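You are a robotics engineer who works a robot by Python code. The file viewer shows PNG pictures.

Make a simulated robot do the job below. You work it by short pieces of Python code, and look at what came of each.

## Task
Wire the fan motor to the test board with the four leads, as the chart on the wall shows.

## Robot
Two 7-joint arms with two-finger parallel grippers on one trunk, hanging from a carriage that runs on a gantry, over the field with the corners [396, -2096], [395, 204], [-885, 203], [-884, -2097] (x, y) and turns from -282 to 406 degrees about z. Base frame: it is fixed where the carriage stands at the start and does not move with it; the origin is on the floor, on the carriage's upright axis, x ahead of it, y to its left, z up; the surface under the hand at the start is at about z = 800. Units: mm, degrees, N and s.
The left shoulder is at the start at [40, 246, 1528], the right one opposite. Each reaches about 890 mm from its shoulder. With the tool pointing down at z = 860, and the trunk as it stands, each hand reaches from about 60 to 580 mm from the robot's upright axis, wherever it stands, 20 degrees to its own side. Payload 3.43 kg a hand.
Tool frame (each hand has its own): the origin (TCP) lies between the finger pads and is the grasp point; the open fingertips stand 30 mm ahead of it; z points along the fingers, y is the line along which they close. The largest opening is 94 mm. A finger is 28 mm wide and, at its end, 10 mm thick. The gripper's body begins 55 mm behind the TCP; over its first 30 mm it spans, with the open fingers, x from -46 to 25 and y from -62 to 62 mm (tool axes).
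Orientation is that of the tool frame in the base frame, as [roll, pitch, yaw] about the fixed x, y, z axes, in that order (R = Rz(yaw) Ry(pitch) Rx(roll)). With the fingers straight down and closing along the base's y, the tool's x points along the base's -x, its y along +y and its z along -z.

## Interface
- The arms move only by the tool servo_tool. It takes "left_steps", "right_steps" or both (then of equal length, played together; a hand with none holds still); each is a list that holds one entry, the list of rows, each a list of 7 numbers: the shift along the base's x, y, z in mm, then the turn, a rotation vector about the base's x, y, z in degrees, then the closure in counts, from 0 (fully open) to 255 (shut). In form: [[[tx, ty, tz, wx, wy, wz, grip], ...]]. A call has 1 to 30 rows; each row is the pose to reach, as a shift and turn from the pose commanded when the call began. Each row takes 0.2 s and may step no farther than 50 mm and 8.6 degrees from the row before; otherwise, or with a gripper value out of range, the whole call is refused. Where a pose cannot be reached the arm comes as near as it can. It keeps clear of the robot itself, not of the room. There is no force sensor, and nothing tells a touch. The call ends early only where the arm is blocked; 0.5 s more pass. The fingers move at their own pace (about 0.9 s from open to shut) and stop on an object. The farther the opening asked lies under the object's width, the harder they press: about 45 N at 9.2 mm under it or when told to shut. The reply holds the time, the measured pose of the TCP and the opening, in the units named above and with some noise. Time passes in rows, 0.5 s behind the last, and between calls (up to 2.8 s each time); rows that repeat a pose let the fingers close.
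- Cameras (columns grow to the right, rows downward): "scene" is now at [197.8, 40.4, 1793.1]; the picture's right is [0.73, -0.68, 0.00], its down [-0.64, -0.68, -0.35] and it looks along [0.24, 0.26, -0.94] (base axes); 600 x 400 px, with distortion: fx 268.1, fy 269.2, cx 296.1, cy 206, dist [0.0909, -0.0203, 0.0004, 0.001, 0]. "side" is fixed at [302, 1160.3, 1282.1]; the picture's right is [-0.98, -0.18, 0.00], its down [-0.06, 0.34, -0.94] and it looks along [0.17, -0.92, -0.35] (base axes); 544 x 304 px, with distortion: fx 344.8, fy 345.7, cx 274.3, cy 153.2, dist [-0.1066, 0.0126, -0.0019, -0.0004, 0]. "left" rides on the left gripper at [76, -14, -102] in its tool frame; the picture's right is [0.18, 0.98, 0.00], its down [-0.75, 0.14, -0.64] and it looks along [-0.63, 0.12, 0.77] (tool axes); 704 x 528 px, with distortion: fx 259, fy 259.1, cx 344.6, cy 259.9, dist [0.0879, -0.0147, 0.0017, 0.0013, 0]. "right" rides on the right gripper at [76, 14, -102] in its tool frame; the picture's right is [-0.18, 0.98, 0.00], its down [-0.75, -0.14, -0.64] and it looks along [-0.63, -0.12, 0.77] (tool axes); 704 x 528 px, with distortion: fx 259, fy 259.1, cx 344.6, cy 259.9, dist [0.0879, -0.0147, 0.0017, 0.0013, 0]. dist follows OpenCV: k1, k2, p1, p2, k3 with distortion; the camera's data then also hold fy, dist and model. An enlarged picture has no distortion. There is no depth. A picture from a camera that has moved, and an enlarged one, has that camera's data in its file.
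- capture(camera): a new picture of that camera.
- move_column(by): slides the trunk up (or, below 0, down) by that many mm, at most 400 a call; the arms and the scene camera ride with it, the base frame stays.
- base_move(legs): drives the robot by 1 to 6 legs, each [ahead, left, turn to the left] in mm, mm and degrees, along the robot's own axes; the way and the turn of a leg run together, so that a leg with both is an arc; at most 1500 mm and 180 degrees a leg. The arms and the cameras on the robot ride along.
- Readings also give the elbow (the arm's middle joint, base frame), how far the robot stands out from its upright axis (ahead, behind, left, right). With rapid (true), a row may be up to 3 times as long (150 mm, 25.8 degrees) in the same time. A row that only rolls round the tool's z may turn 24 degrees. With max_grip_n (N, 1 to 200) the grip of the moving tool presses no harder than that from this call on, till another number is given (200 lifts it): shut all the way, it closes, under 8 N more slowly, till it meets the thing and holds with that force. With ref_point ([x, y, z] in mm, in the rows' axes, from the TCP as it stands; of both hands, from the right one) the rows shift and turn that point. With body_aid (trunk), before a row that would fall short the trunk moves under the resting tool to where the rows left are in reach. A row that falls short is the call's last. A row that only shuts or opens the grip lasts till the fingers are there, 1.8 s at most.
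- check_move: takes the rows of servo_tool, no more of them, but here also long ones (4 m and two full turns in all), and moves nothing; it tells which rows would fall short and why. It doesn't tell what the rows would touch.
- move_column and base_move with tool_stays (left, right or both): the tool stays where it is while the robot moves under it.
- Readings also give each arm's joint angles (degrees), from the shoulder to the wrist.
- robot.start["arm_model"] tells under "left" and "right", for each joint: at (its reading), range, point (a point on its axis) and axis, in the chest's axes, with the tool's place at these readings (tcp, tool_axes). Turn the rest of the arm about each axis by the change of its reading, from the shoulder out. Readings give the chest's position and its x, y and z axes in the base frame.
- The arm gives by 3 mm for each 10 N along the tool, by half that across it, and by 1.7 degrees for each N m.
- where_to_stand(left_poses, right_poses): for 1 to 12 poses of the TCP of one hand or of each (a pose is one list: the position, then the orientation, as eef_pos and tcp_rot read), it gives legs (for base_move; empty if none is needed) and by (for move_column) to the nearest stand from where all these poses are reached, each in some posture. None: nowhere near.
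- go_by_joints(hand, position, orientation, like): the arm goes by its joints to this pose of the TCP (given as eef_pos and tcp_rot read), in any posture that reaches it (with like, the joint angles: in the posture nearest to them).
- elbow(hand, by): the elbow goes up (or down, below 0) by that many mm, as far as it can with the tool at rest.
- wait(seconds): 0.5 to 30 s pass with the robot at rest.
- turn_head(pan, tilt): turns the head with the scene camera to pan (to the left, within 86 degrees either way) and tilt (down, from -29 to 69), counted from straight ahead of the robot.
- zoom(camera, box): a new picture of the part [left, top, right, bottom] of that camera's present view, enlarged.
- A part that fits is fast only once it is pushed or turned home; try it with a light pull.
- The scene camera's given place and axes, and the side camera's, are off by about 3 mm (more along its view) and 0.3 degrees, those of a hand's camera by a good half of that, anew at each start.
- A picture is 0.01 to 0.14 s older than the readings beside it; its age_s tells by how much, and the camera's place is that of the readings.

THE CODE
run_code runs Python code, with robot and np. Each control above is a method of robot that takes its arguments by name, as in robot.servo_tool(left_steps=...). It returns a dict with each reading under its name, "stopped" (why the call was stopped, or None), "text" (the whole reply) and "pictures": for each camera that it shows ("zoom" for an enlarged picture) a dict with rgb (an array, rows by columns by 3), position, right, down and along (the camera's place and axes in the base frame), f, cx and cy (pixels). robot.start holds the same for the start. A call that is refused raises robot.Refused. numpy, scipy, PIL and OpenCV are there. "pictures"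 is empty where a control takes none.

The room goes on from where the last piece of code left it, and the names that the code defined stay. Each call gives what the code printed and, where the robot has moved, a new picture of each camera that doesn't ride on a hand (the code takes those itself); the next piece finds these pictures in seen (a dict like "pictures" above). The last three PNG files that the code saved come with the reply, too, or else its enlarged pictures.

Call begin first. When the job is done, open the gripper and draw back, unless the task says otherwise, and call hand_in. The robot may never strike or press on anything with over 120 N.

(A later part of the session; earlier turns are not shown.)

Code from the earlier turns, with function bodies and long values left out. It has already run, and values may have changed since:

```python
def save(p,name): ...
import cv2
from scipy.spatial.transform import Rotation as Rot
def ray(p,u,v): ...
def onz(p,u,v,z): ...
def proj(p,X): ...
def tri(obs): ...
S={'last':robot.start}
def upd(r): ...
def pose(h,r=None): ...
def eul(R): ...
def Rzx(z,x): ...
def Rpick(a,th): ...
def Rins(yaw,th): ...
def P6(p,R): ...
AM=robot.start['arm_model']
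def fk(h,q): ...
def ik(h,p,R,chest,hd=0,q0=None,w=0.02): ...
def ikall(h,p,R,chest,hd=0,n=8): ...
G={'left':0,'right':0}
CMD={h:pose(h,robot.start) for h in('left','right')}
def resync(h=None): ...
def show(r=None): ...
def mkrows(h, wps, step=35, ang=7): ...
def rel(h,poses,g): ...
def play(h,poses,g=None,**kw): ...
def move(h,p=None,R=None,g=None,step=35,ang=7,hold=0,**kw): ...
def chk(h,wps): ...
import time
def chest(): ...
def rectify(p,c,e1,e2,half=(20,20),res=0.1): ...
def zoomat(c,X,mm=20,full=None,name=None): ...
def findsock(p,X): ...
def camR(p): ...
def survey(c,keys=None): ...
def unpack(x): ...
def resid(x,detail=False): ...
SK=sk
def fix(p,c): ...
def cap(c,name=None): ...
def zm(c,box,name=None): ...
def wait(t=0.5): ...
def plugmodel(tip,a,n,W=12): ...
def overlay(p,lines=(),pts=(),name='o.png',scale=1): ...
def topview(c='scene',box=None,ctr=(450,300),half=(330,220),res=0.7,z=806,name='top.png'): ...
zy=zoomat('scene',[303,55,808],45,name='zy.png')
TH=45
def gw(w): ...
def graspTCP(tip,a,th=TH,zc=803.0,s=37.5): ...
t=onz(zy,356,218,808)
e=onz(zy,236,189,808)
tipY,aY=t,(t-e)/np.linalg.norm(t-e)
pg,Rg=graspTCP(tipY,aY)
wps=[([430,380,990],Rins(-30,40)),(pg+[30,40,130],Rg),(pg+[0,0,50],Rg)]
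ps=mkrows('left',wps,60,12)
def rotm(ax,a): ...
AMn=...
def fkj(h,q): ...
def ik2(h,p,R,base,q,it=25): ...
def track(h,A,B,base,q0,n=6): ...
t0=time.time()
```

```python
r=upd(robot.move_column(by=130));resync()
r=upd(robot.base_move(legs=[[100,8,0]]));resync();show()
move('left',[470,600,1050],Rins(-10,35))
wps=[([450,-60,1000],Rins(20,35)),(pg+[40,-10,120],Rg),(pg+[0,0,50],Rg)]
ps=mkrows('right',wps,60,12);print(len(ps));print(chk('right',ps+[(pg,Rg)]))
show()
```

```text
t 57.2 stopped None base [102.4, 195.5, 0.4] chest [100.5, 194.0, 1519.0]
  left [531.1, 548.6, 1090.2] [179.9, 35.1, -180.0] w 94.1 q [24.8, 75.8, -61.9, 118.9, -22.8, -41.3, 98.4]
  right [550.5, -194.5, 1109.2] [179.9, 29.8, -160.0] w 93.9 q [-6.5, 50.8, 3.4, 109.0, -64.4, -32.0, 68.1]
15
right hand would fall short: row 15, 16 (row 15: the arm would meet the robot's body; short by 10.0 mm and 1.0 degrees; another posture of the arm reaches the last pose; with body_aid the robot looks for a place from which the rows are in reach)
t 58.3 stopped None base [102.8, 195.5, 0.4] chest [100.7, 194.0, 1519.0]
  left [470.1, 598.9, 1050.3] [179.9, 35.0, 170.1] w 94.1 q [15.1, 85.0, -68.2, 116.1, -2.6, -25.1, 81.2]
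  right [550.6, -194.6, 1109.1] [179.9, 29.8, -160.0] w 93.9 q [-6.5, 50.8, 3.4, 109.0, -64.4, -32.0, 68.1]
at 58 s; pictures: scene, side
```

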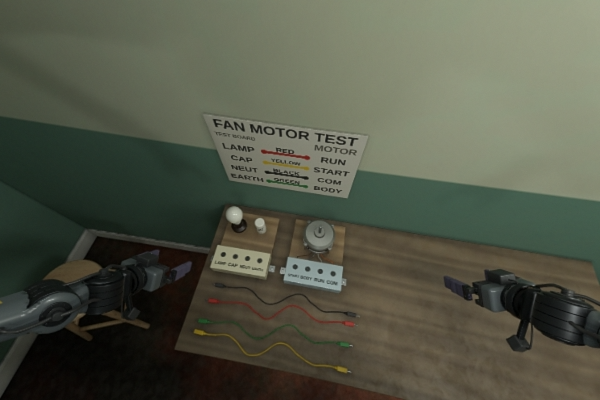

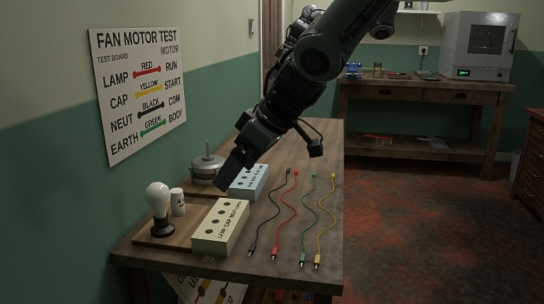

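```python
def basev():
    c,hd=chest();return [c[0],c[1],c[2],hd]
def gbj(h,p,R,q0):
    q,e,m,P=ik2(h,p,R,basev(),q0);print('ik',q.round(0),round(e,1),round(m),'elbow',P[3].round(0))
    r=upd(robot.go_by_joints(hand=h,position=[float(x) for x in p],orientation=[float(x) for x in eul(R)],like=[float(x) for x in q]));resync(h)
    if r['stopped']: print(r['text'])
p1=pg+[120,-40,130]
gbj('right',p1,Rg,[10,10,-75,70,-20,-100,0]);show()
ps=mkrows('right',[(pg+[0,0,50],Rg),(pg,Rg)],40,12);print(len(ps));print(chk('right',ps))
```

```text
ik [  12.   14.  -57.   85.  -16. -115.  -20.] 16.0 -100 elbow [ 229. -109. 1195.]
t 63.2 stopped None base [102.7, 195.5, 0.4] chest [99.7, 193.4, 1517.2]
  left [470.0, 598.7, 1050.3] [179.9, 35.0, 170.1] w 94.1 q [15.2, 85.2, -68.2, 116.3, -2.7, -25.2, 81.4]
  right [423.3, 40.9, 964.6] [-180.0, -44.9, -92.7] w 93.9 q [68.1, -14.1, -142.8, 70.0, -84.2, -1.2, 97.4]
6
right hand would fall short: row 4, 5, 6 (row 4: the arm would meet the robot's body; short by 10.0 mm and 1.0 degrees; another posture of the arm reaches the last pose; with body_aid the robot looks for a place from which the rows are in reach)
at 63 s; pictures: scene, side
```

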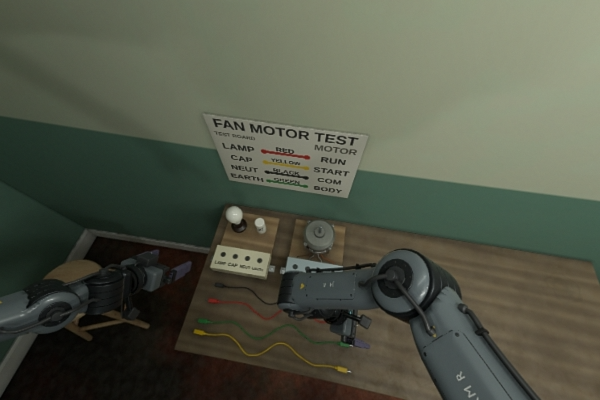

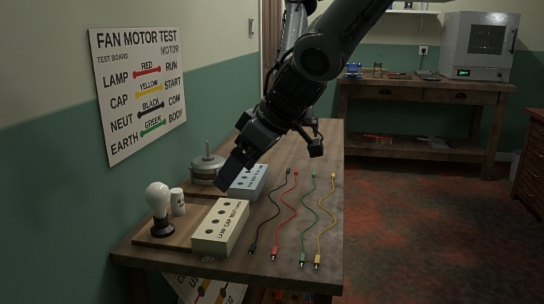

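```python
def gbj(h,p,R,q0):
    q,e,m,P=ik2(h,p,R,basev(),q0);print('ik',q.round(0),round(e,1),round(m),'elbow',P[3].round(0))
    if m<3: print('no');return False
    r=upd(robot.go_by_joints(hand=h,position=[float(x) for x in p],orientation=[float(x) for x in eul(R)],like=[float(x) for x in q]));resync(h)
    if r['stopped']: print(r['text'])
    return True
ok=gbj('right',[360,30,970],Rpick(aY,75),[10,15,-75,70,-20,-90,0]);show()
ps=mkrows('right',[(pg+[0,0,45],Rg),(pg,Rg)],40,12);print(len(ps));print(chk('right',ps))
```

```text
ik [-14.  19. -32. 111. -23. -99. -30.] 0.0 16 elbow [  89. -148. 1195.]
t 67.2 stopped None base [102.7, 195.5, 0.4] chest [100.5, 193.6, 1518.4]
  left [470.0, 598.8, 1050.3] [179.9, 35.0, 170.1] w 94.1 q [15.1, 85.0, -68.2, 116.1, -2.7, -25.2, 81.3]
  right [360.2, 30.7, 969.6] [-179.9, -15.1, -92.4] w 93.9 q [-13.9, 18.9, -31.2, 110.7, -24.7, -98.6, -28.2]
5
right hand would fall short: row 3, 4 (row 3: the arm would meet the robot's body; short by 39.0 mm and 10.0 degrees; another posture of the arm reaches the last pose; with body_aid the robot looks for a place from which the rows are in reach)
at 67 s; pictures: scene, side
```

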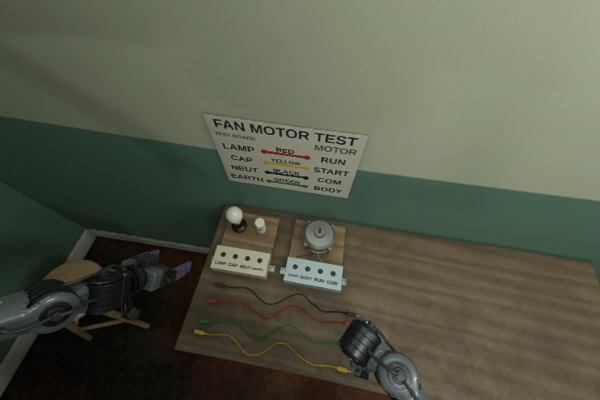

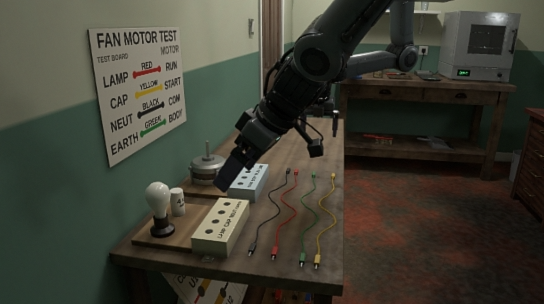

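```python
r=upd(robot.move_column(by=25));resync()
r=upd(robot.base_move(legs=[[-45,0,0]]));resync();show()
ps=mkrows('right',[(pg+[0,0,70],Rpick(aY,60)),(pg+[0,0,35],Rg),(pg,Rg)],40,12);print(len(ps));print(chk('right',ps))
```

```text
t 69.5 stopped None base [56.2, 195.5, 0.2] chest [56.5, 193.4, 1542.9]
  left [426.3, 600.1, 1074.7] [179.9, 35.0, 170.1] w 94.1 q [15.5, 85.1, -68.5, 116.2, -2.7, -25.2, 81.4]
  right [316.5, 31.2, 994.9] [-179.9, -15.1, -92.4] w 93.9 q [-13.7, 19.1, -31.6, 110.7, -23.7, -98.6, -28.8]
6
every row is in reach
at 69 s; pictures: scene, side
```

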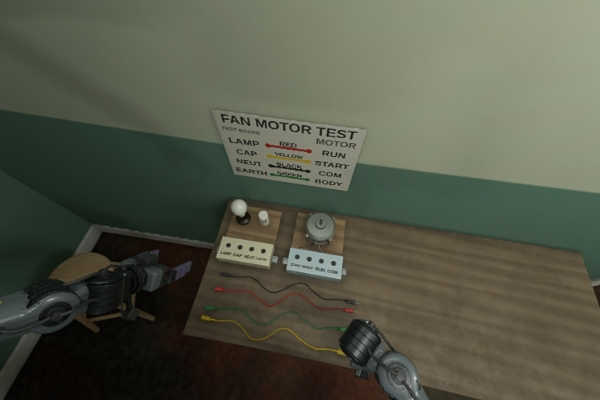

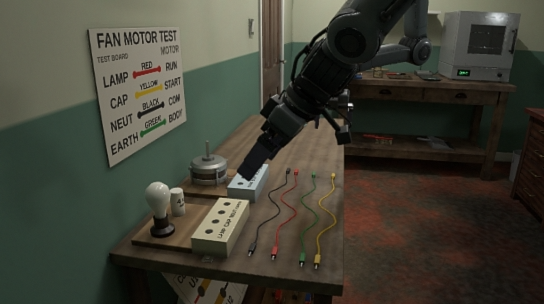

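```python
def settle(h,p=None,R=None,tol=0.3,n=3,g=None,**kw):
    # drive until the READ pose equals the wanted one
    p=np.array(p,float);R=CMD[h][1] if R is None else R
    CMD[h]=pose(h)
    for i in range(n):
        if not move(h,p,R,g=g,hold=2,step=20,**kw): return False
        a,b=pose(h);CMD[h]=(a,b)
        if np.linalg.norm(a-p)<tol and np.degrees(np.linalg.norm(Rot.from_matrix(R@b.T).as_rotvec()))<0.25: break
    return True
G['right']=gw(26)
play('right',mkrows('right',[(pg+[0,0,70],Rpick(aY,60)),(pg+[0,0,35],Rg)],30,6))
settle('right',pg+[0,0,25],Rg);show()
f=cap('right','r.png');z=zoomat('right',tipY-aY*28,40,f);overlay(z,plugmodel(tipY,aY,[0,0,1]),name='o.png')
```

```text
t 74.0 stopped None base [55.9, 195.5, 0.2] chest [56.1, 193.3, 1542.8]
  left [424.7, 600.4, 1074.9] [179.9, 35.0, 170.1] w 94.1 q [15.5, 85.1, -68.5, 116.2, -2.7, -25.2, 81.4]
  right [302.3, 79.7, 861.4] [-179.8, -45.3, -92.6] w 25.9 q [14.2, 1.0, -66.6, 51.3, -34.9, -99.4, 10.0]
at 74 s; pictures: scene, side, r.png, o.png
```

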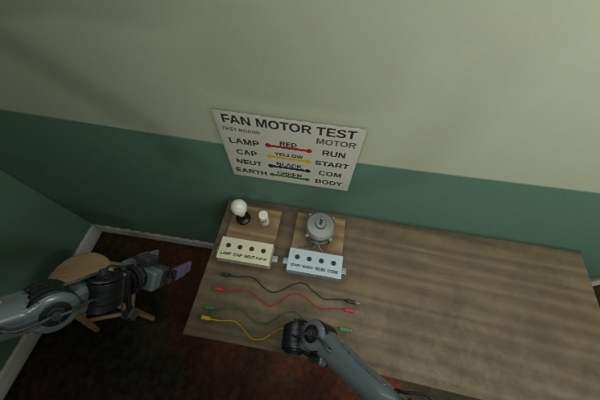

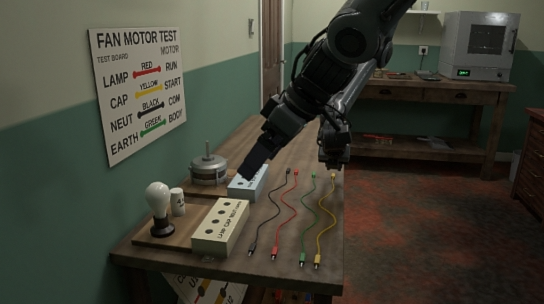

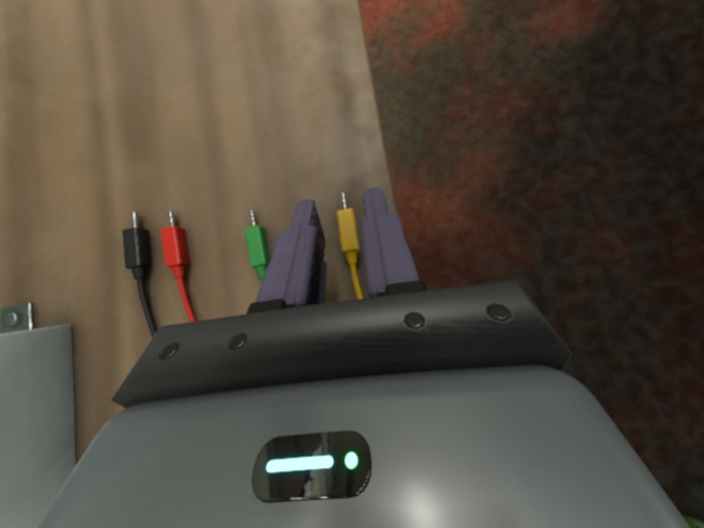

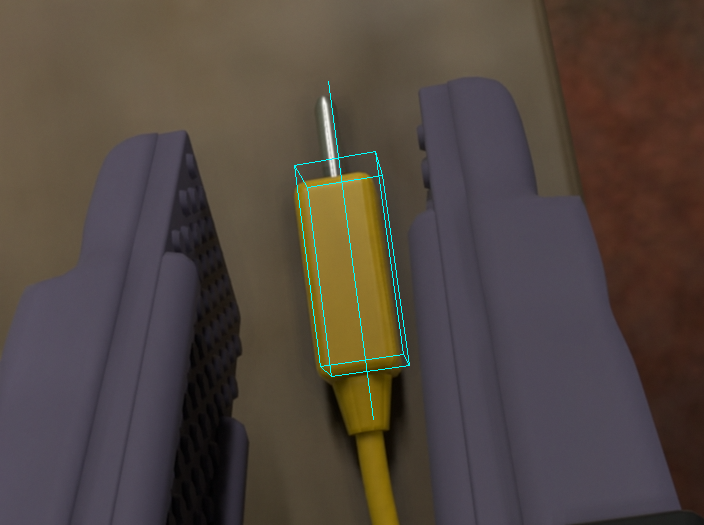

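```python
t=onz(z,323,96,808);e=onz(z,369,432,808);print(t,e,np.linalg.norm(t-e));tipY,aY=t,(t-e)/np.linalg.norm(t-e)
pg,Rg=graspTCP(tipY,aY);print(pg,eul(Rg))
def fingers(h,r=None):
    r=r or S['last'];p,R=pose(h,r);w=r[h+'_grip_width'];L=[]
    for s in(-1,1):
        c=[p+R@np.array(v) for v in[(14,s*w/2,0),(14,s*w/2,30),(-14,s*w/2,30),(-14,s*w/2,0)]]
        L+=[(c[i],c[i+1]) for i in range(3)];L.append((c[1],p+R@np.array([14,s*(w/2+10),30])))
    return L
overlay(z,plugmodel(tipY,aY,[0,0,1])+fingers('right'),name='o.png')
for i in range(3): r=wait(0.5);print(r['right_eef_pos'],r['right_tcp_rot'],r['chest position'])
for d in([0,0,-2],[0,0,-2],[0,0,-1],[0,0,-1],[0,1,0],[0,1,0],[1,0,0],[-1,0,0]):
    r=upd(robot.servo_tool(right_steps=[[d+[0,0,0,G['right']]]*3]));print(d,r['right_eef_pos'],r['right_tcp_rot'],r['chest position'])
resync()
zs=zoomat('side',pg+[0,0,-5],50,name='zs.png')
```

```text
[301.61  33.35 808.  ] [303.82  85.04 808.  ] 51.73631260625932
[303.7   82.12 834.11] [180.   -45.   -92.45]
[302.5, 79.8, 861.4] [-179.8, -45.3, -92.6] [56.1, 193.4, 1542.8]
[302.4, 79.8, 861.3] [-179.8, -45.3, -92.6] [56.1, 193.4, 1542.8]
[302.4, 79.8, 861.3] [-179.8, -45.3, -92.6] [56.1, 193.4, 1542.8]
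[0, 0, -2] [301.7, 79.8, 858.6] [-179.8, -45.3, -92.6] [56.1, 193.4, 1542.8]
[0, 0, -2] [302.7, 79.9, 856.4] [-179.8, -45.3, -92.6] [56.1, 193.4, 1542.8]
[0, 0, -1] [302.7, 80.6, 855.1] [-179.8, -45.3, -92.6] [56.1, 193.4, 1542.8]
[0, 0, -1] [301.6, 80.5, 854.7] [-179.8, -45.3, -92.6] [56.1, 193.4, 1542.8]
[0, 1, 0] [303.6, 81.9, 854.0] [-179.8, -45.3, -92.6] [56.1, 193.4, 1542.8]
[0, 1, 0] [302.4, 82.9, 854.7] [-179.8, -45.3, -92.6] [56.1, 193.4, 1542.8]
[1, 0, 0] [303.8, 83.2, 854.3] [-179.8, -45.3, -92.6] [56.2, 193.4, 1542.8]
[-1, 0, 0] [303.5, 81.7, 853.3] [-179.8, -45.3, -92.6] [56.1, 193.4, 1542.8]
at 81 s; pictures: scene, side, o.png, zs.png
```

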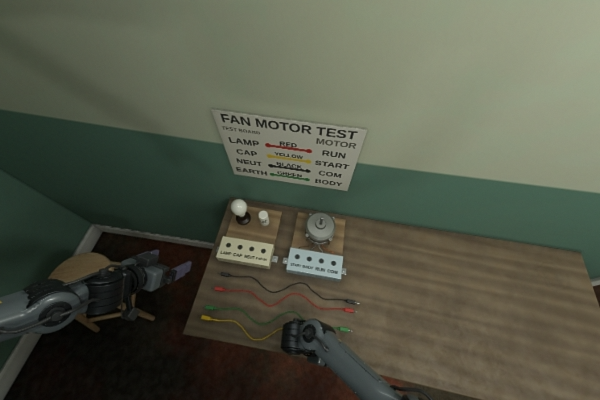

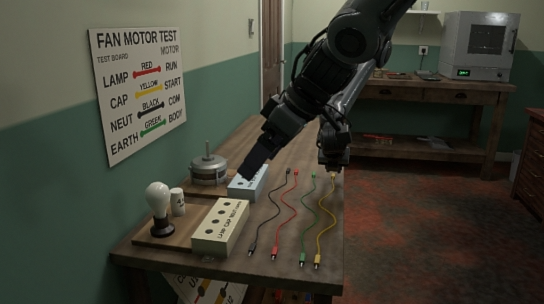

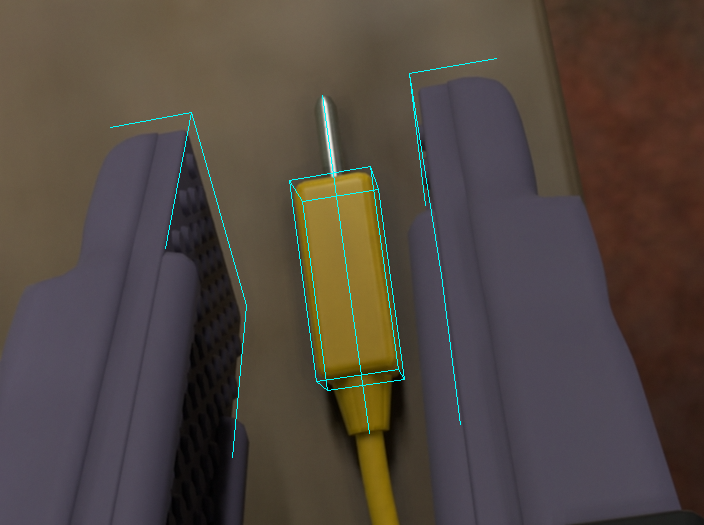

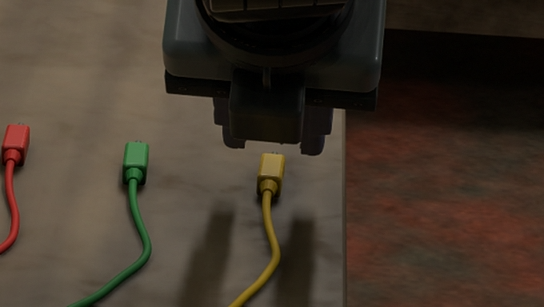

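```python
def colmask(rgb,col):
    hsv=cv2.cvtColor(np.asarray(rgb).astype(np.uint8),cv2.COLOR_RGB2HSV).astype(int);H,Sa,V=hsv[...,0],hsv[...,1],hsv[...,2]
    if col=='y': return (H>17)&(H<32)&(Sa>170)&(V>50)
    if col=='g': return (H>50)&(H<80)&(Sa>110)&(V>25)
    if col=='r': return ((H<6)|(H>174))&(Sa>160)&(V>40)
for i in range(7):
    d=[0,0,0] if i<3 else [0,(-1)**i*1.0,0]
    r=upd(robot.servo_tool(right_steps=[[d+[0,0,0,G['right']]]*3]))
    z=zm('right',[290,175,410,265]);m=colmask(z['rgb'],'y');v,u=np.nonzero(m);k=v<v.min()+200
    sc_=150/z['f']
    print(d,r['right_eef_pos'],z['raw'][0],'img mm',round(u[k].mean()*sc_,2),round(v[k].mean()*sc_,2),onz(z,u[k].mean(),v[k].mean(),812))
resync();save(z,'z.png')
```

```text
[0, 0, 0] [303.4, 81.6, 853.3] [287.9 104.  980.3] img mm 33.23 27.46 [301.71  63.15 812.  ]
[0, 0, 0] [303.5, 81.7, 853.3] [287.9 104.  980.4] img mm 33.24 27.24 [301.67  62.89 812.  ]
[0, 0, 0] [303.4, 81.7, 853.3] [287.9 104.  980.3] img mm 33.24 26.98 [301.61  62.62 812.  ]
[0, -1.0, 0] [302.1, 82.6, 853.8] [287.9 101.5 982. ] img mm 32.94 28.94 [302.66  62.07 812.  ]
[0, 1.0, 0] [301.8, 82.3, 854.2] [288.4 102.7 981.4] img mm 32.57 28.17 [303.43  61.8  812.  ]
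[0, -1.0, 0] [302.2, 81.6, 853.8] [288.1 103.1 980.4] img mm 32.79 28.63 [302.98  63.1  812.  ]
[0, 1.0, 0] [303.0, 82.6, 853.5] [287.7 101.8 982.2] img mm 32.71 28.26 [302.57  60.99 812.  ]
at 86 s; pictures: scene, side, z.png
```

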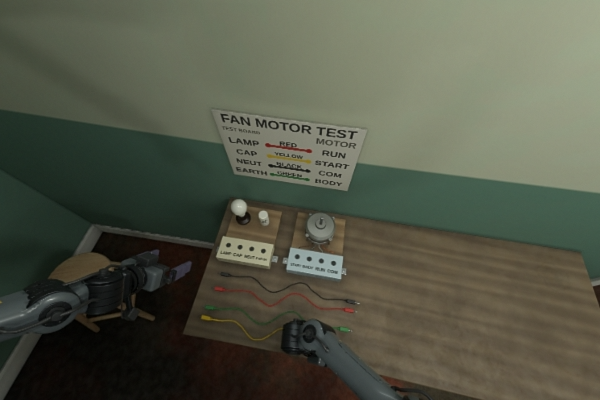

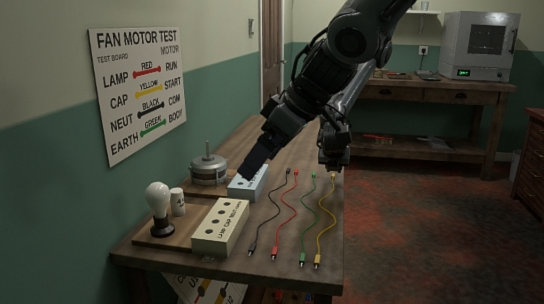

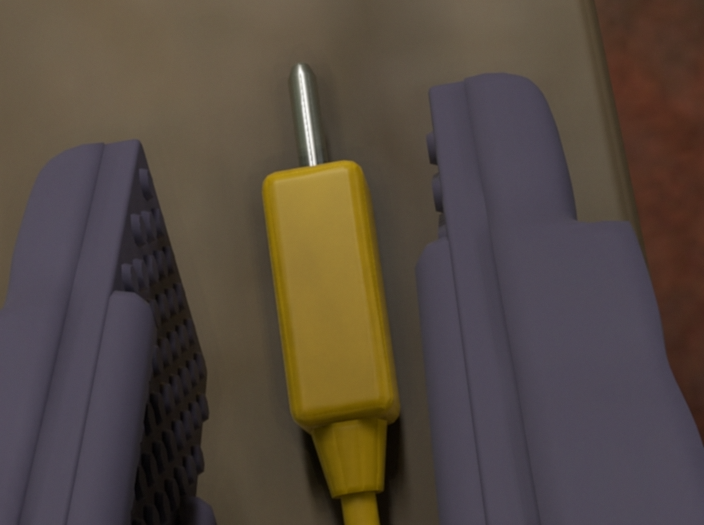

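```python
MLOG={'left':[],'right':[]}
def blend(h,al=0.3):
    p,R=pose(h);p0,R0=CMD[h]
    CMD[h]=(p0+al*(p-p0),Rot.from_rotvec(al*Rot.from_matrix(R@R0.T).as_rotvec()).as_matrix()@R0)
def go(h,p=None,R=None,g=None,step=25,ang=6,hold=2,al=0.3,**kw):
    ok=move(h,p,R,g,step,ang,hold,**kw)
    if ok and al: blend(h,al)
    return ok
def logm(h):
    c=robot.capture(camera=h)['pictures'][h];p,R=pose(h)
    MLOG[h].append(np.r_[R.T@(np.array(c['position'])-p),Rot.from_matrix(R.T@camR(c)).as_rotvec()])
CMD['right']=(np.array([302.6,82.4,853.8]),pose('right')[1])
pg,Rg=graspTCP([302.0,33.3,808],aY,zc=802.5)
for dz in(12,6,0):
    go('right',pg+[0,0,dz],Rg,step=4);logm('right');print(S['last']['right_eef_pos'],CMD['right'][0])
z=zm('right',[280,140,420,245],'z.png');zs=zoomat('side',pg+[0,0,-20],40,name='zs.png')
print(MLOG)
```

```text
[303.1, 82.8, 845.0] [303.79  82.29 845.43]
[306.1, 82.2, 841.8] [304.69  82.11 840.27]
[303.4, 82.7, 832.6] [303.88  82.26 833.31]
{'left': [], 'right': [array([  76.89,   12.75, -104.06,   -0.51,   -0.61,    1.68]), array([  76.28,   15.73, -102.84,   -0.51,   -0.61,    1.68]), array([  77.42,   14.25, -105.2 ,   -0.51,   -0.61,    1.68])]}
at 89 s; pictures: scene, side, z.png, zs.png
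```

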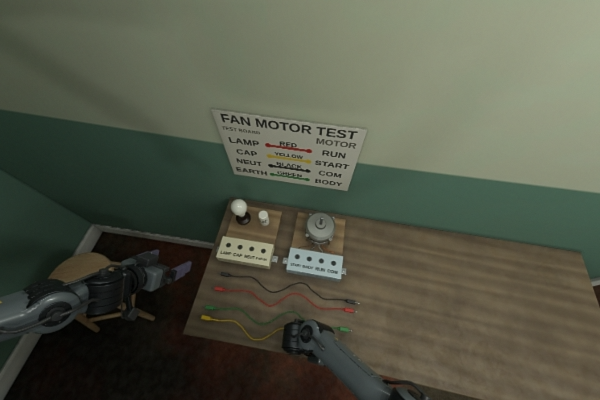

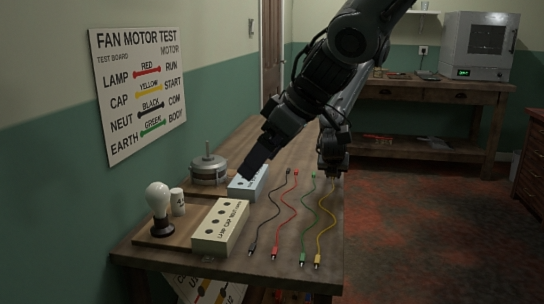

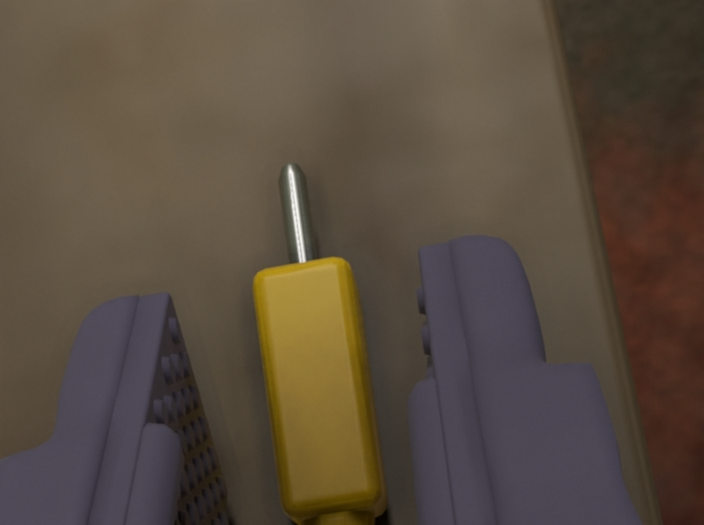

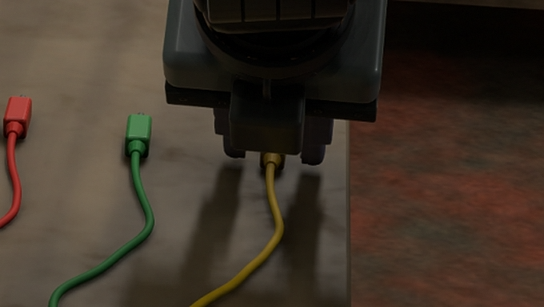

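```python
def gray(p): return np.asarray(p['rgb']).astype(np.float32).mean(2)
def shift(a,b,box):
    x0,y0,x1,y1=box;T=gray(a)[y0:y1,x0:x1];I=gray(b)[max(0,y0-25):y1+25,max(0,x0-25):x1+25]
    c=cv2.matchTemplate(I,T,cv2.TM_CCOEFF_NORMED);v,u=np.unravel_index(c.argmax(),c.shape)
    def sp(m,z,p): return 0.5*(m-p)/(m-2*z+p)
    du=sp(*c[v,u-1:u+2]) if 0<u<c.shape[1]-1 else 0;dv=sp(*c[v-1:v+2,u]) if 0<v<c.shape[0]-1 else 0
    return np.array([u+du-(x0-max(0,x0-25)),v+dv-(y0-max(0,y0-25))]),c.max()
fs=cap('side');a=zoomat('side',pg+[0,0,-20],40,fs);mm=np.linalg.norm(pg-a['position'])/a['f']
p0=CMD['right'][0].copy()
for i in range(1,4):
    go('right',p0-[0,0,i],al=0,hold=3);logm('right');b=zoomat('side',pg+[0,0,-20],40,fs)
    print(i,S['last']['right_eef_pos'],'finger',shift(a,b,(298,135,335,172))[0]*mm/0.93,'body',shift(a,b,(155,60,215,115))[0]*mm/0.93)
save(b,'zs.png')
```

```text
1 [302.8, 82.0, 832.4] finger [-0.02  0.98] body [0.01 1.1 ]
2 [303.3, 81.5, 831.4] finger [-0.11  1.93] body [-0.06  2.19]
3 [303.7, 81.4, 830.9] finger [-0.64  2.25] body [-0.71  2.85]
at 92 s; pictures: scene, side, zs.png
```

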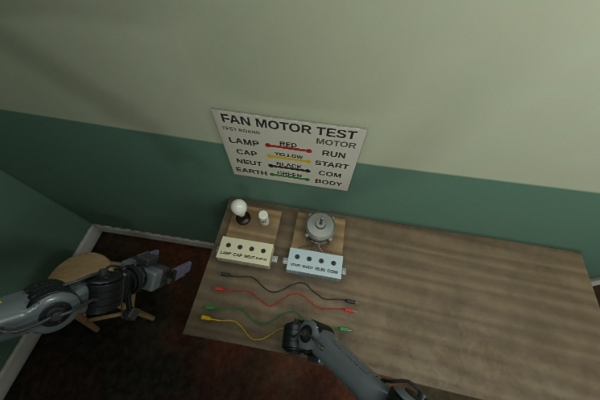

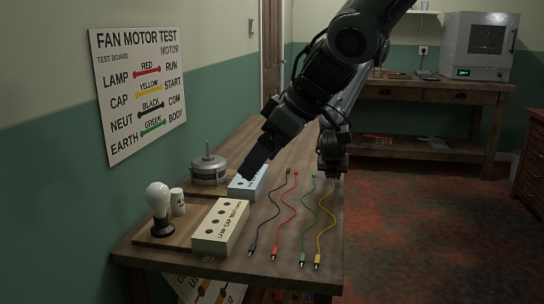

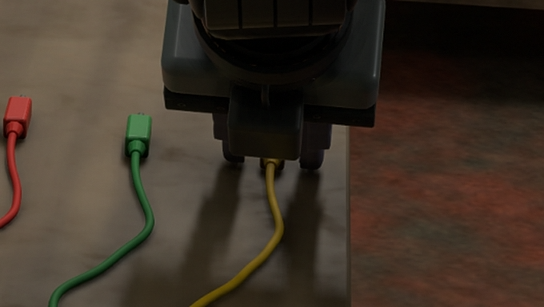

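```python
go('right',p0-[0,0,1.2],al=0)
go('right',g=gw(14),al=0,hold=3);go('right',g=255,al=0,hold=4);print(S['last']['right_grip_width'])
Pgrasp=CMD['right']
z0=zm('right',[280,140,420,245],'z0.png')
go('right',CMD['right'][0]+[0,0,40],step=8);logm('right');show()
z1=zm('right',[280,140,420,245],'z1.png')
```

```text
10.5
t 97.5 stopped None base [55.9, 195.5, 0.2] chest [56.1, 193.4, 1542.9]
  left [424.8, 600.6, 1075.0] [179.9, 35.0, 170.1] w 94.1 q [15.5, 85.1, -68.5, 116.2, -2.7, -25.2, 81.4]
  right [304.8, 83.6, 873.4] [179.9, -44.7, -92.5] w 10.5 q [13.6, 0.8, -62.4, 53.0, -44.8, -102.0, 17.0]
at 97 s; pictures: scene, side, z0.png, z1.png
```

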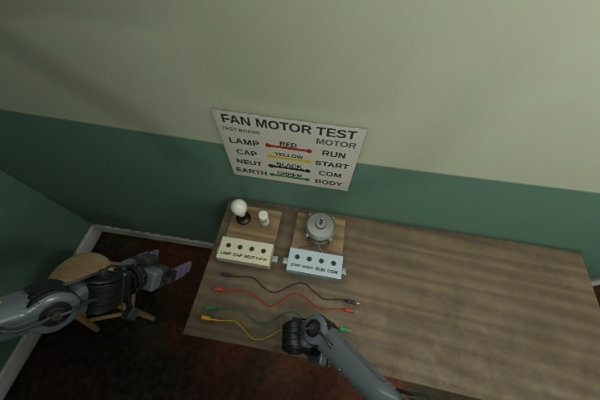

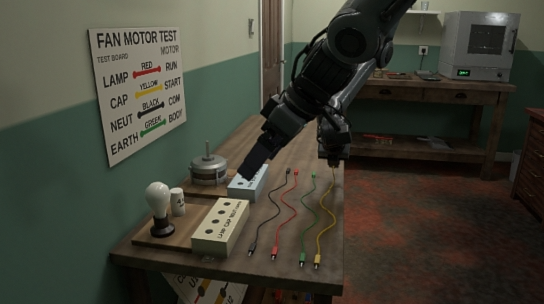

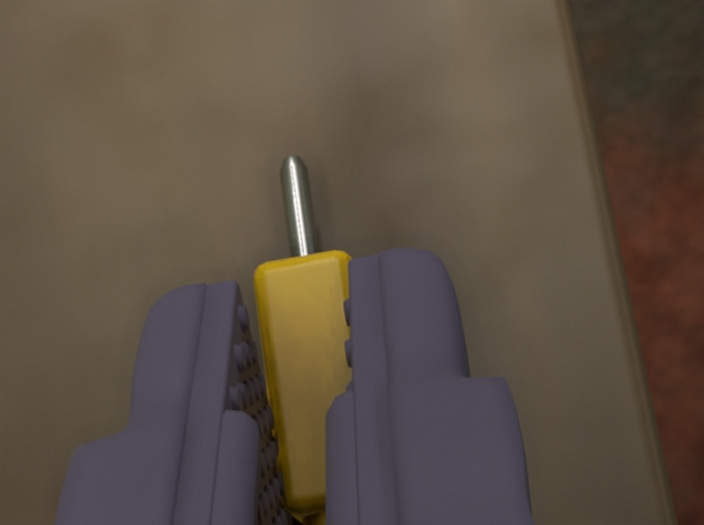

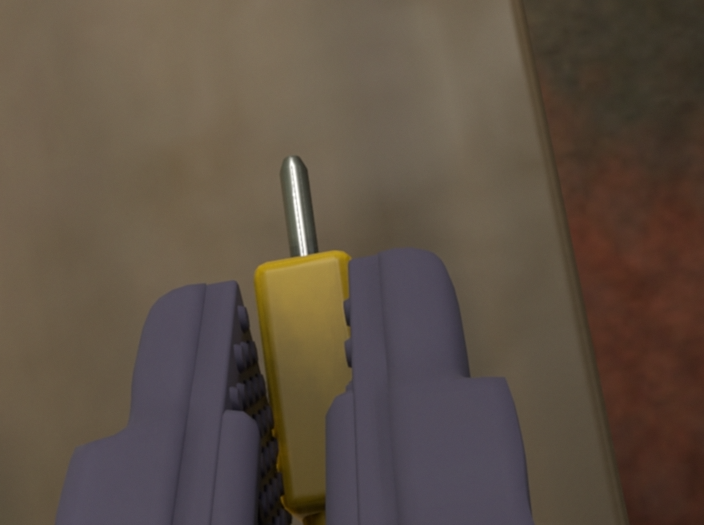

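```python
def mount(h):
    M=np.mean(MLOG[h],0);p0=np.array([76,14 if h=='right' else -14,-102.]);n=len(MLOG[h])
    return (M[:3]*n+p0*2)/(n+2),Rot.from_rotvec(M[3:]).as_matrix()
def asif(p,h,P):
    # picture p of hand camera h, with the camera put at the tool pose P
    t,Rm=mount(h);q=dict(p);R=P[1]@Rm;q['position']=P[0]+P[1]@t;q['right'],q['down'],q['along']=R.T;q['fixed']=False
    return fix(q,h)
zz=asif(z0,'right',Pgrasp);t=onz(zz,292,156,808);print(t)
tipT=Pgrasp[1].T@(t-Pgrasp[0]);print('tip in tool',tipT);tipT[1]=0
Ri=Rins(0,45)
def insTCP(k,h_,R=None):
    R=Ri if R is None else R
    return SK[k]+[0,0,h_]-R@tipT
def slerp(A,B,f): return Rot.from_rotvec(Rot.from_matrix(B@A.T).as_rotvec()*f).as_matrix()@A
R0=CMD['right'][1]
wps=[([335,85,905],slerp(R0,Ri,.2)),([420,130,945],slerp(R0,Ri,.6)),([490,200,950],Ri),(insTCP('START',30),Ri)]
ps=mkrows('right',wps,40,12);print(len(ps),chk('right',ps+[(insTCP('START',-16),Ri)]))
print(chk('left',mkrows('left',[([470,460,985],Rins(-65,35))],40,12)))
```

```text
[302.66  33.64 808.  ]
tip in tool [17.39 -0.88 51.41]
13 every row is in reach
every row is in reach
at 97 s; pictures: scene, side
```

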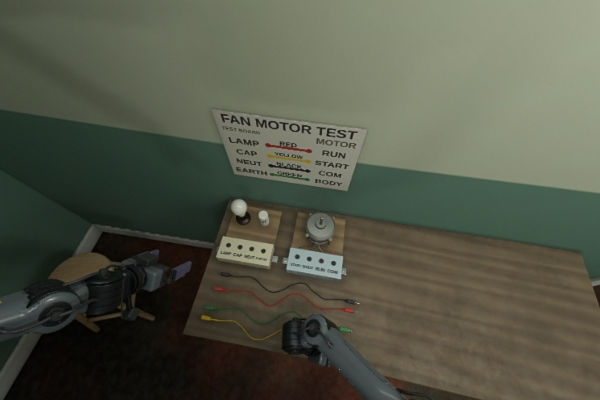

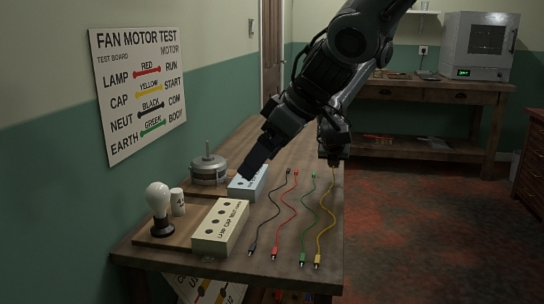

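```python
wps=[([335,115,900],slerp(R0,Ri,.2)),([420,160,935],slerp(R0,Ri,.6)),([490,210,945],Ri)]
play('right',mkrows('right',wps,20,5));blend('right');logm('right');show()
f=cap('right','r.png');zs=zm('side',[170,110,370,280],'zs.png')
```

```text
t 102.9 stopped None base [55.9, 195.5, 0.2] chest [56.1, 193.3, 1542.5]
  left [424.7, 600.3, 1074.8] [179.9, 35.0, 170.1] w 94.1 q [15.5, 85.2, -68.5, 116.3, -2.7, -25.2, 81.4]
  right [491.0, 208.8, 944.4] [-179.8, 45.3, 179.9] w 10.5 q [33.8, 10.8, -102.9, 72.9, 29.9, -62.0, 76.3]
at 103 s; pictures: scene, side, r.png, zs.png
```

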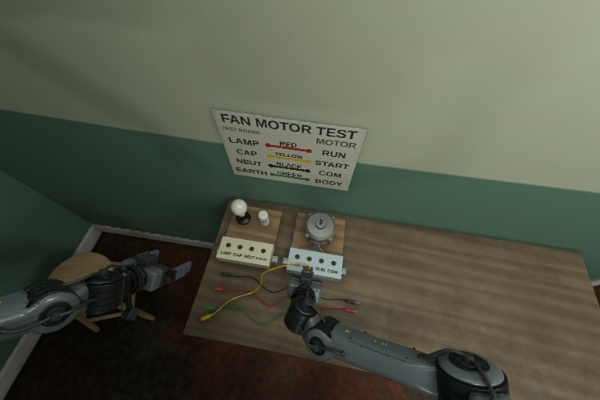

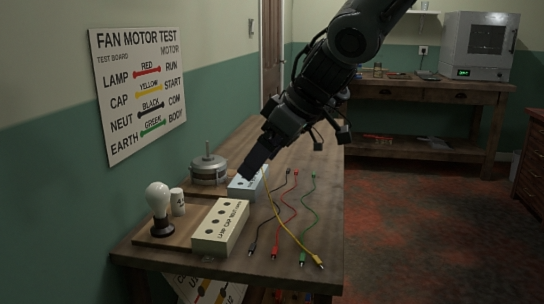

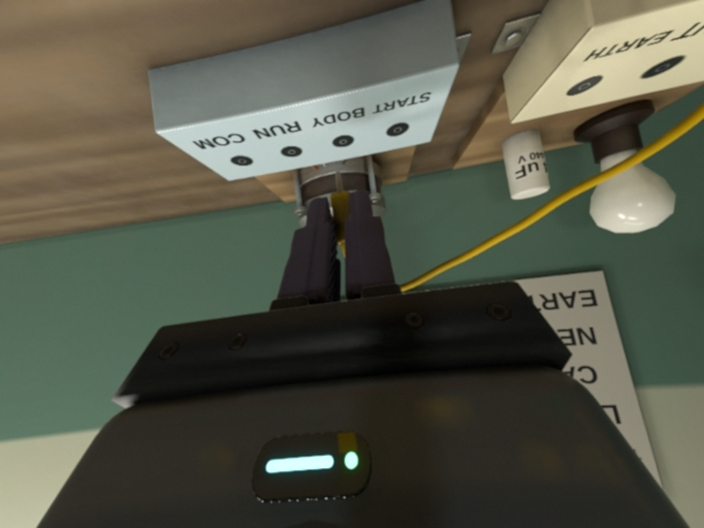

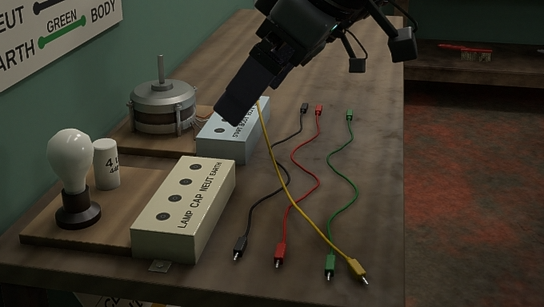

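```python
go('right',insTCP('START',35),Ri,step=15);logm('right')
go('left',[450,500,1010],Rins(-60,35));logm('left')
go('right',insTCP('START',8),Ri,step=8);logm('right');show()
fl=cap('left','l.png');zl=zoomat('left',SK['START']+[0,0,20],35,fl,'zl.png');zr=zoomat('right',SK['START']+[0,0,15],25,None,'zr.png')
```

```text
t 109.0 stopped None base [55.9, 195.5, 0.2] chest [56.1, 193.4, 1542.5]
  left [450.4, 498.9, 1010.5] [179.8, 35.0, 120.2] w 94.1 q [26.2, 66.7, -69.2, 97.1, -26.5, 0.2, 41.0]
  right [549.7, 254.4, 902.3] [-179.8, 45.1, 180.0] w 10.5 q [31.4, -5.7, -94.0, 41.6, 19.5, -46.8, 79.8]
at 109 s; pictures: scene, side, l.png, zl.png, zr.png
```

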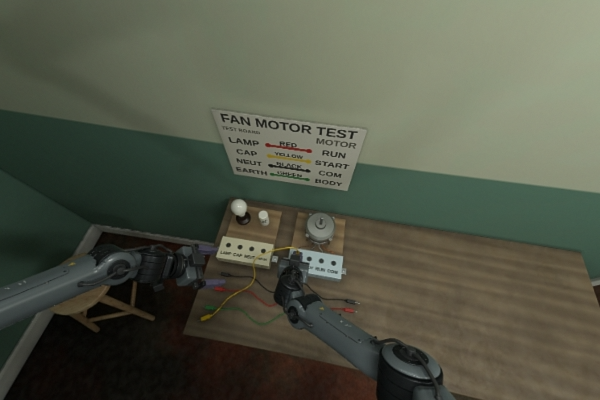

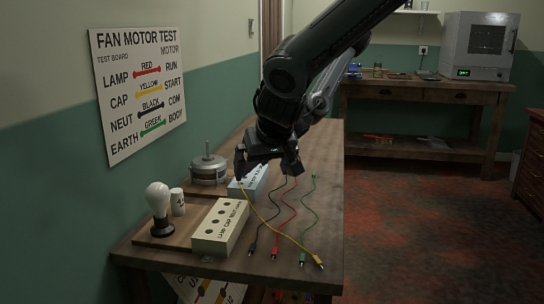

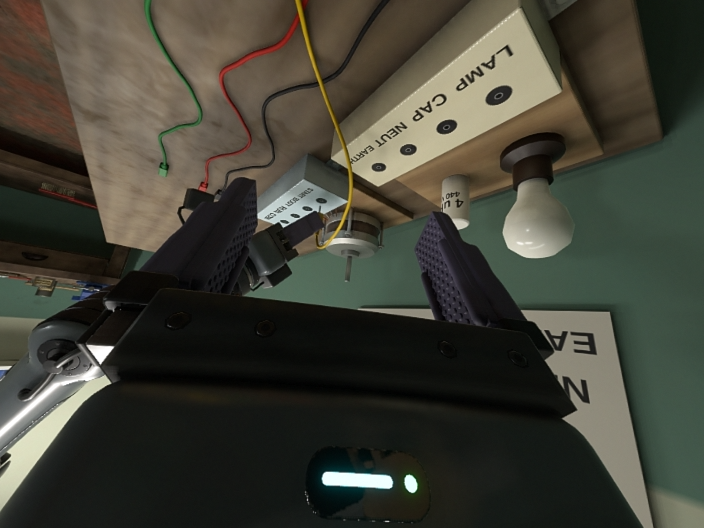

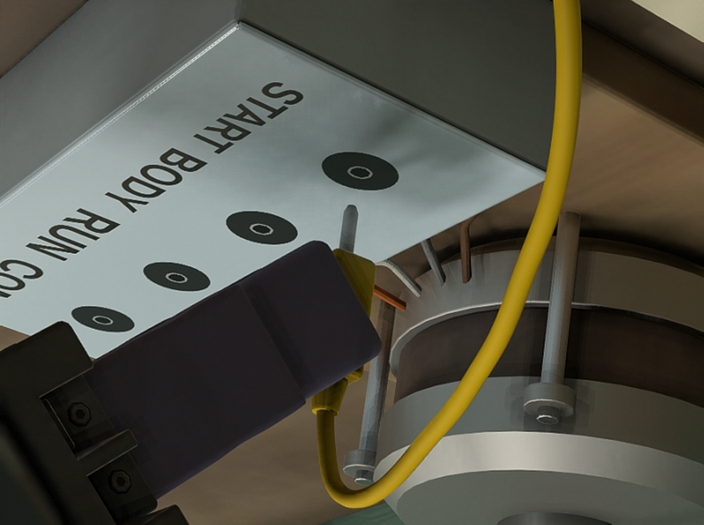

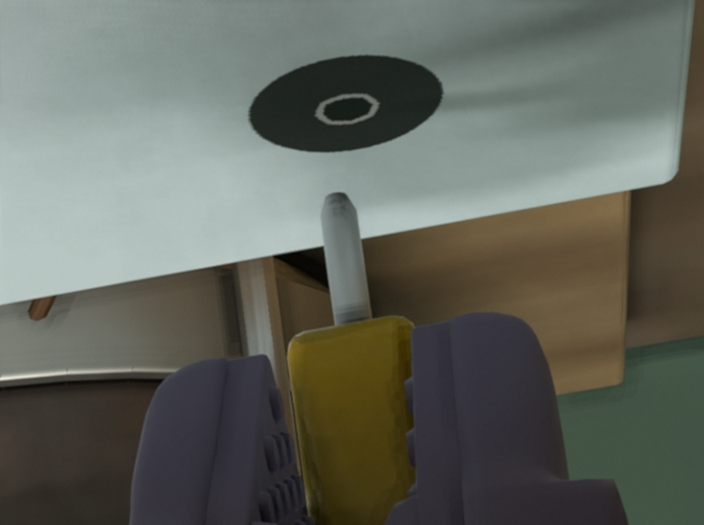

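```python
def anchor(p,k,uv=None):
    if uv is None:
        f=findsock(p,SK[k])
        if f is None: return None
        uv=proj(p,f[0])[0]
    o,d=ray(p,*uv);v=SK[k]-o;q=dict(p);q['position']=o+(v-d*(v@d));q['suv']=uv;return q
al_,ar_=anchor(zl,'START'),anchor(zr,'START');print(al_['suv'],ar_['suv'])
tp,e=tri([(al_,351,205),(ar_,336,194)]);print('tip-sock',tp-SK['START'],e)
def pindir(obs):
    N=[np.cross(ray(p,*a)[1],ray(p,*b)[1]) for p,a,b in obs];d=np.cross(N[0],N[1]);d/=np.linalg.norm(d);return d*-np.sign(d[2])
d=pindir([(al_,(351,205),(325.5,411)),(ar_,(336,194),(352,322))]);print('dir',d,np.degrees(d[:2]))
overlay(al_,plugmodel(tp,[0,0,-1],[-1,0,0]),name='o1.png');overlay(ar_,plugmodel(tp,[0,0,-1],[-1,0,0]),name='o2.png')
print(CMD['right'][0],insTCP('START',8))
```

```text
[359.75 170.89] [345.84 105.67]
tip-sock [ 0.19 -2.06  8.16] [0.0, 0.0]
dir [-0.03  0.02 -1.  ] [-1.84  0.88]
[550.11 254.84 903.16] [550.28 255.03 903.53]
at 109 s; pictures: o1.png, o2.png
```

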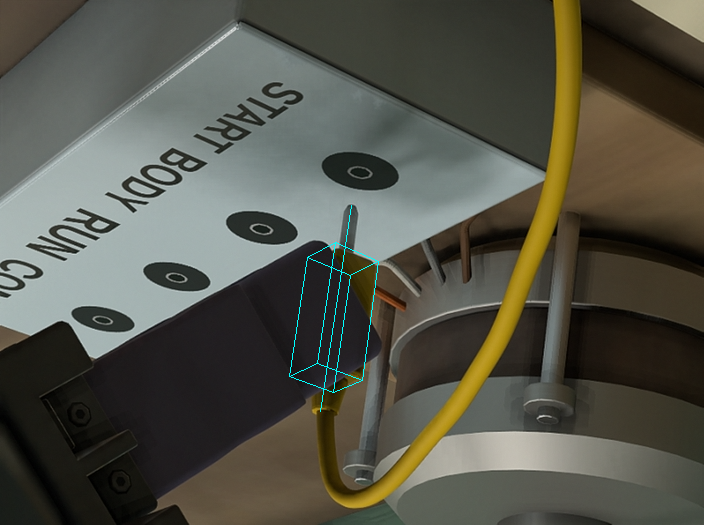

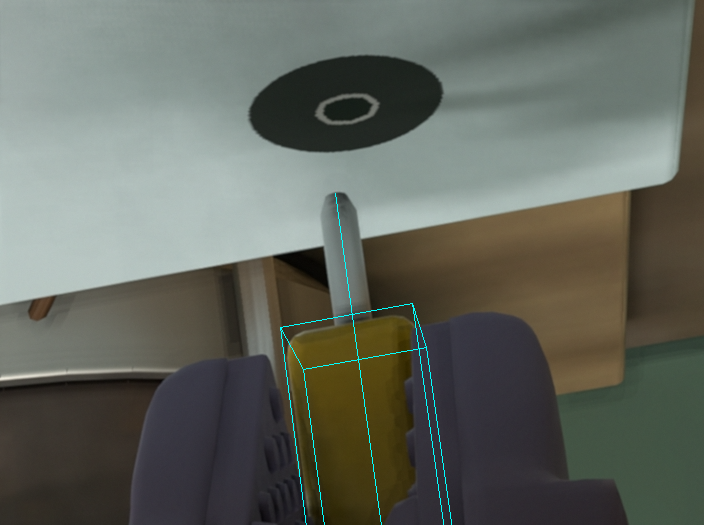

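```python
def nudge(h,d,step=2,hold=2,g=None): return go(h,CMD[h][0]+np.array(d,float),step=step,hold=hold,al=0,g=g)
def pair(k,dz=10,names=('zl.png','zr.png'),mm=(22,18)):
    a=zoomat('left',SK[k]+[0,0,dz],mm[0],None,names[0]);b=zoomat('right',SK[k]+[0,0,dz],mm[1],None,names[1]);return a,b
nudge('right',[-0.2,2.06,-5.6]);zl,zr=pair('START')
al_,ar_=anchor(zl,'START'),anchor(zr,'START');print(al_ and al_['suv'],ar_ and ar_['suv'])
```

```text
None None
at 110 s; pictures: scene, side, zl.png, zr.png
```

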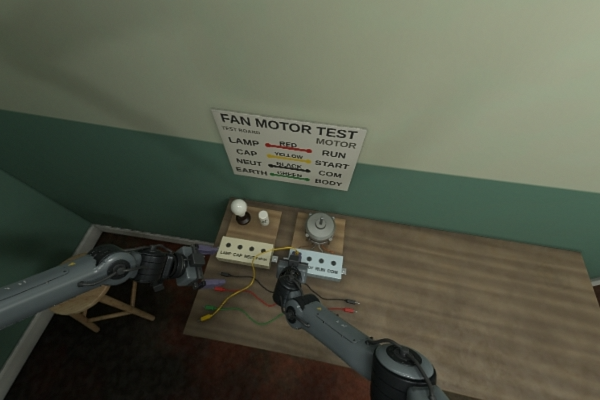

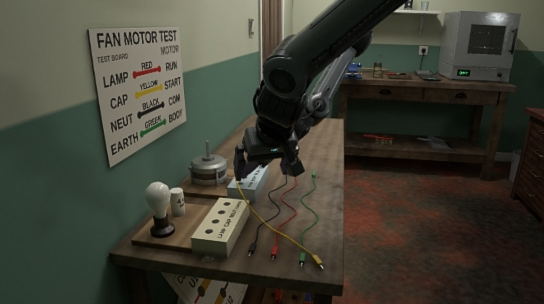

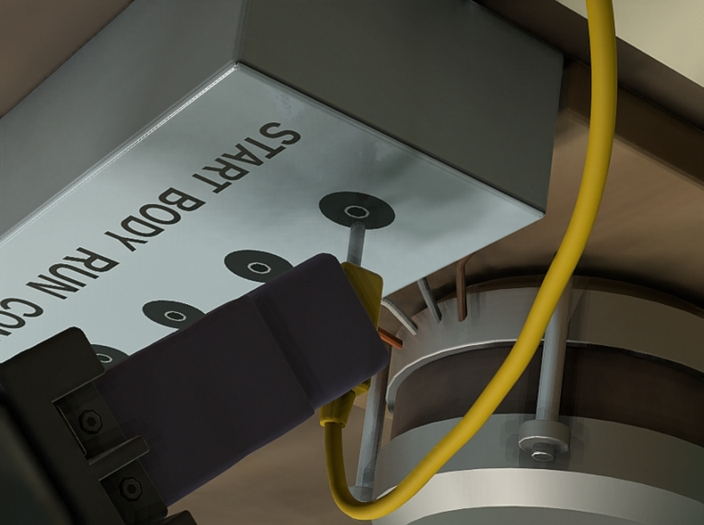

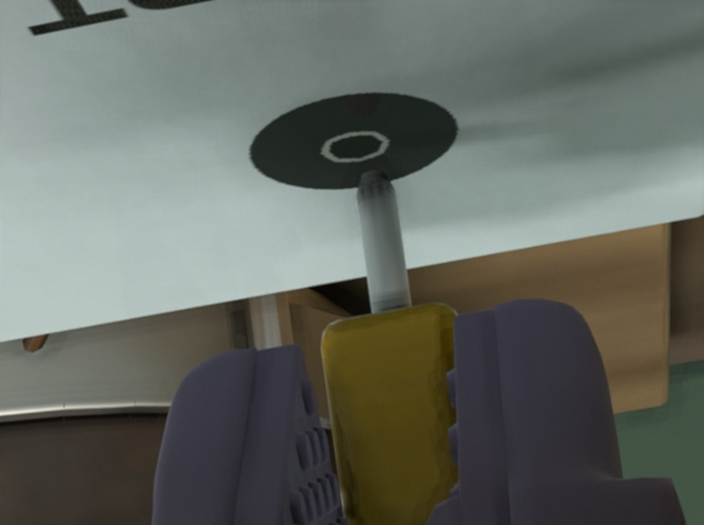

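```python
def meas(k,sl,tl,sr,tr):
    a,b=anchor(zl,k,sl),anchor(zr,k,sr);tp,e=tri([(a,*tl),(b,*tr)]);print('tip-sock',tp-SK[k],e);return tp-SK[k]
d=meas('START',(357,211),(358.5,221),(355,146.5),(373,172))
nudge('right',[-d[0],-d[1],-(d[2]-1.5)]);zl,zr=pair('START')
```

```text
tip-sock [0.06 1.2  2.79] [0.2, 0.2]
at 111 s; pictures: scene, side, zl.png, zr.png
```

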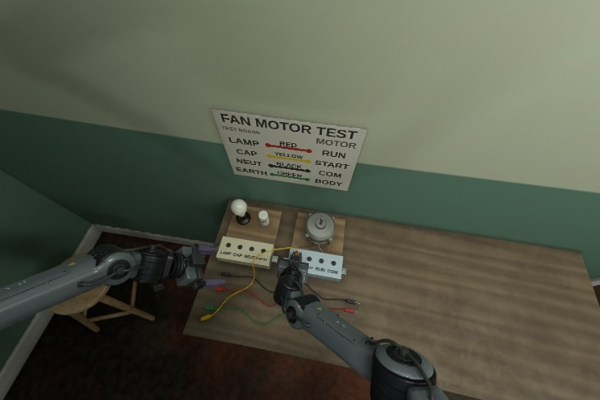

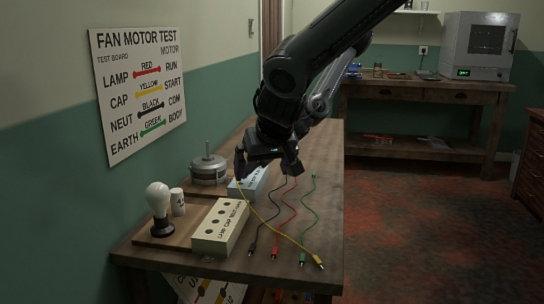

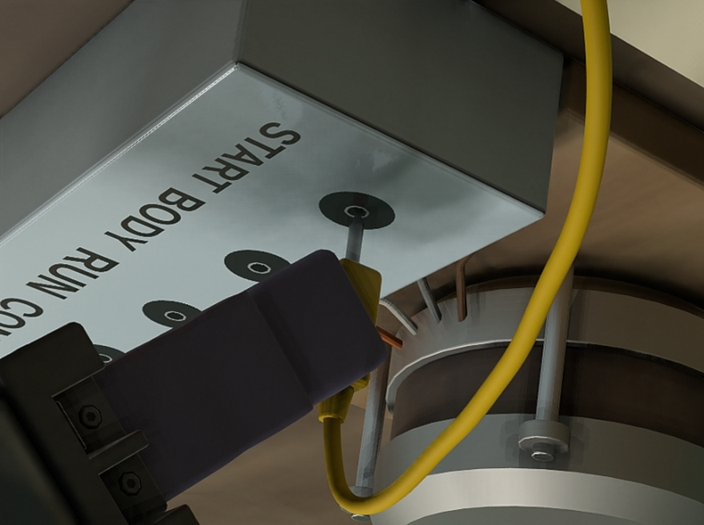

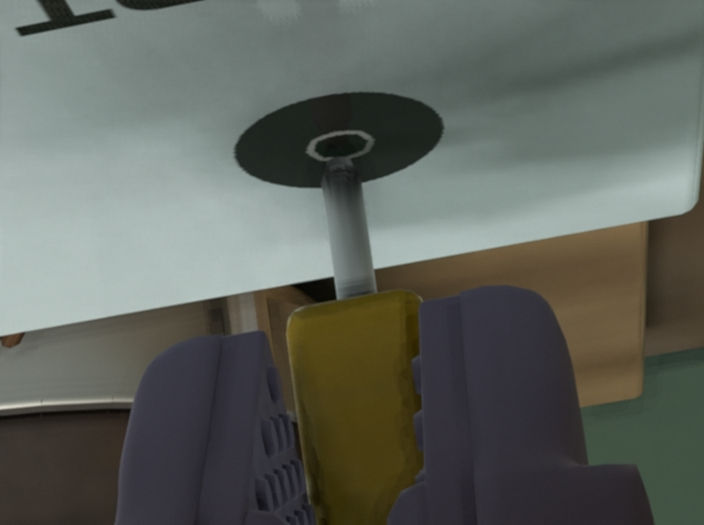

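```python
Pal=CMD['right'][0].copy()
nudge('right',[0,0.2,-7],step=1);print(S['last']['right_eef_pos'],CMD['right'][0]);zl,zr=pair('START')
```

```text
[549.3, 256.6, 890.5] [549.84 255.91 889.27]
at 113 s; pictures: scene, side, zl.png, zr.png
```

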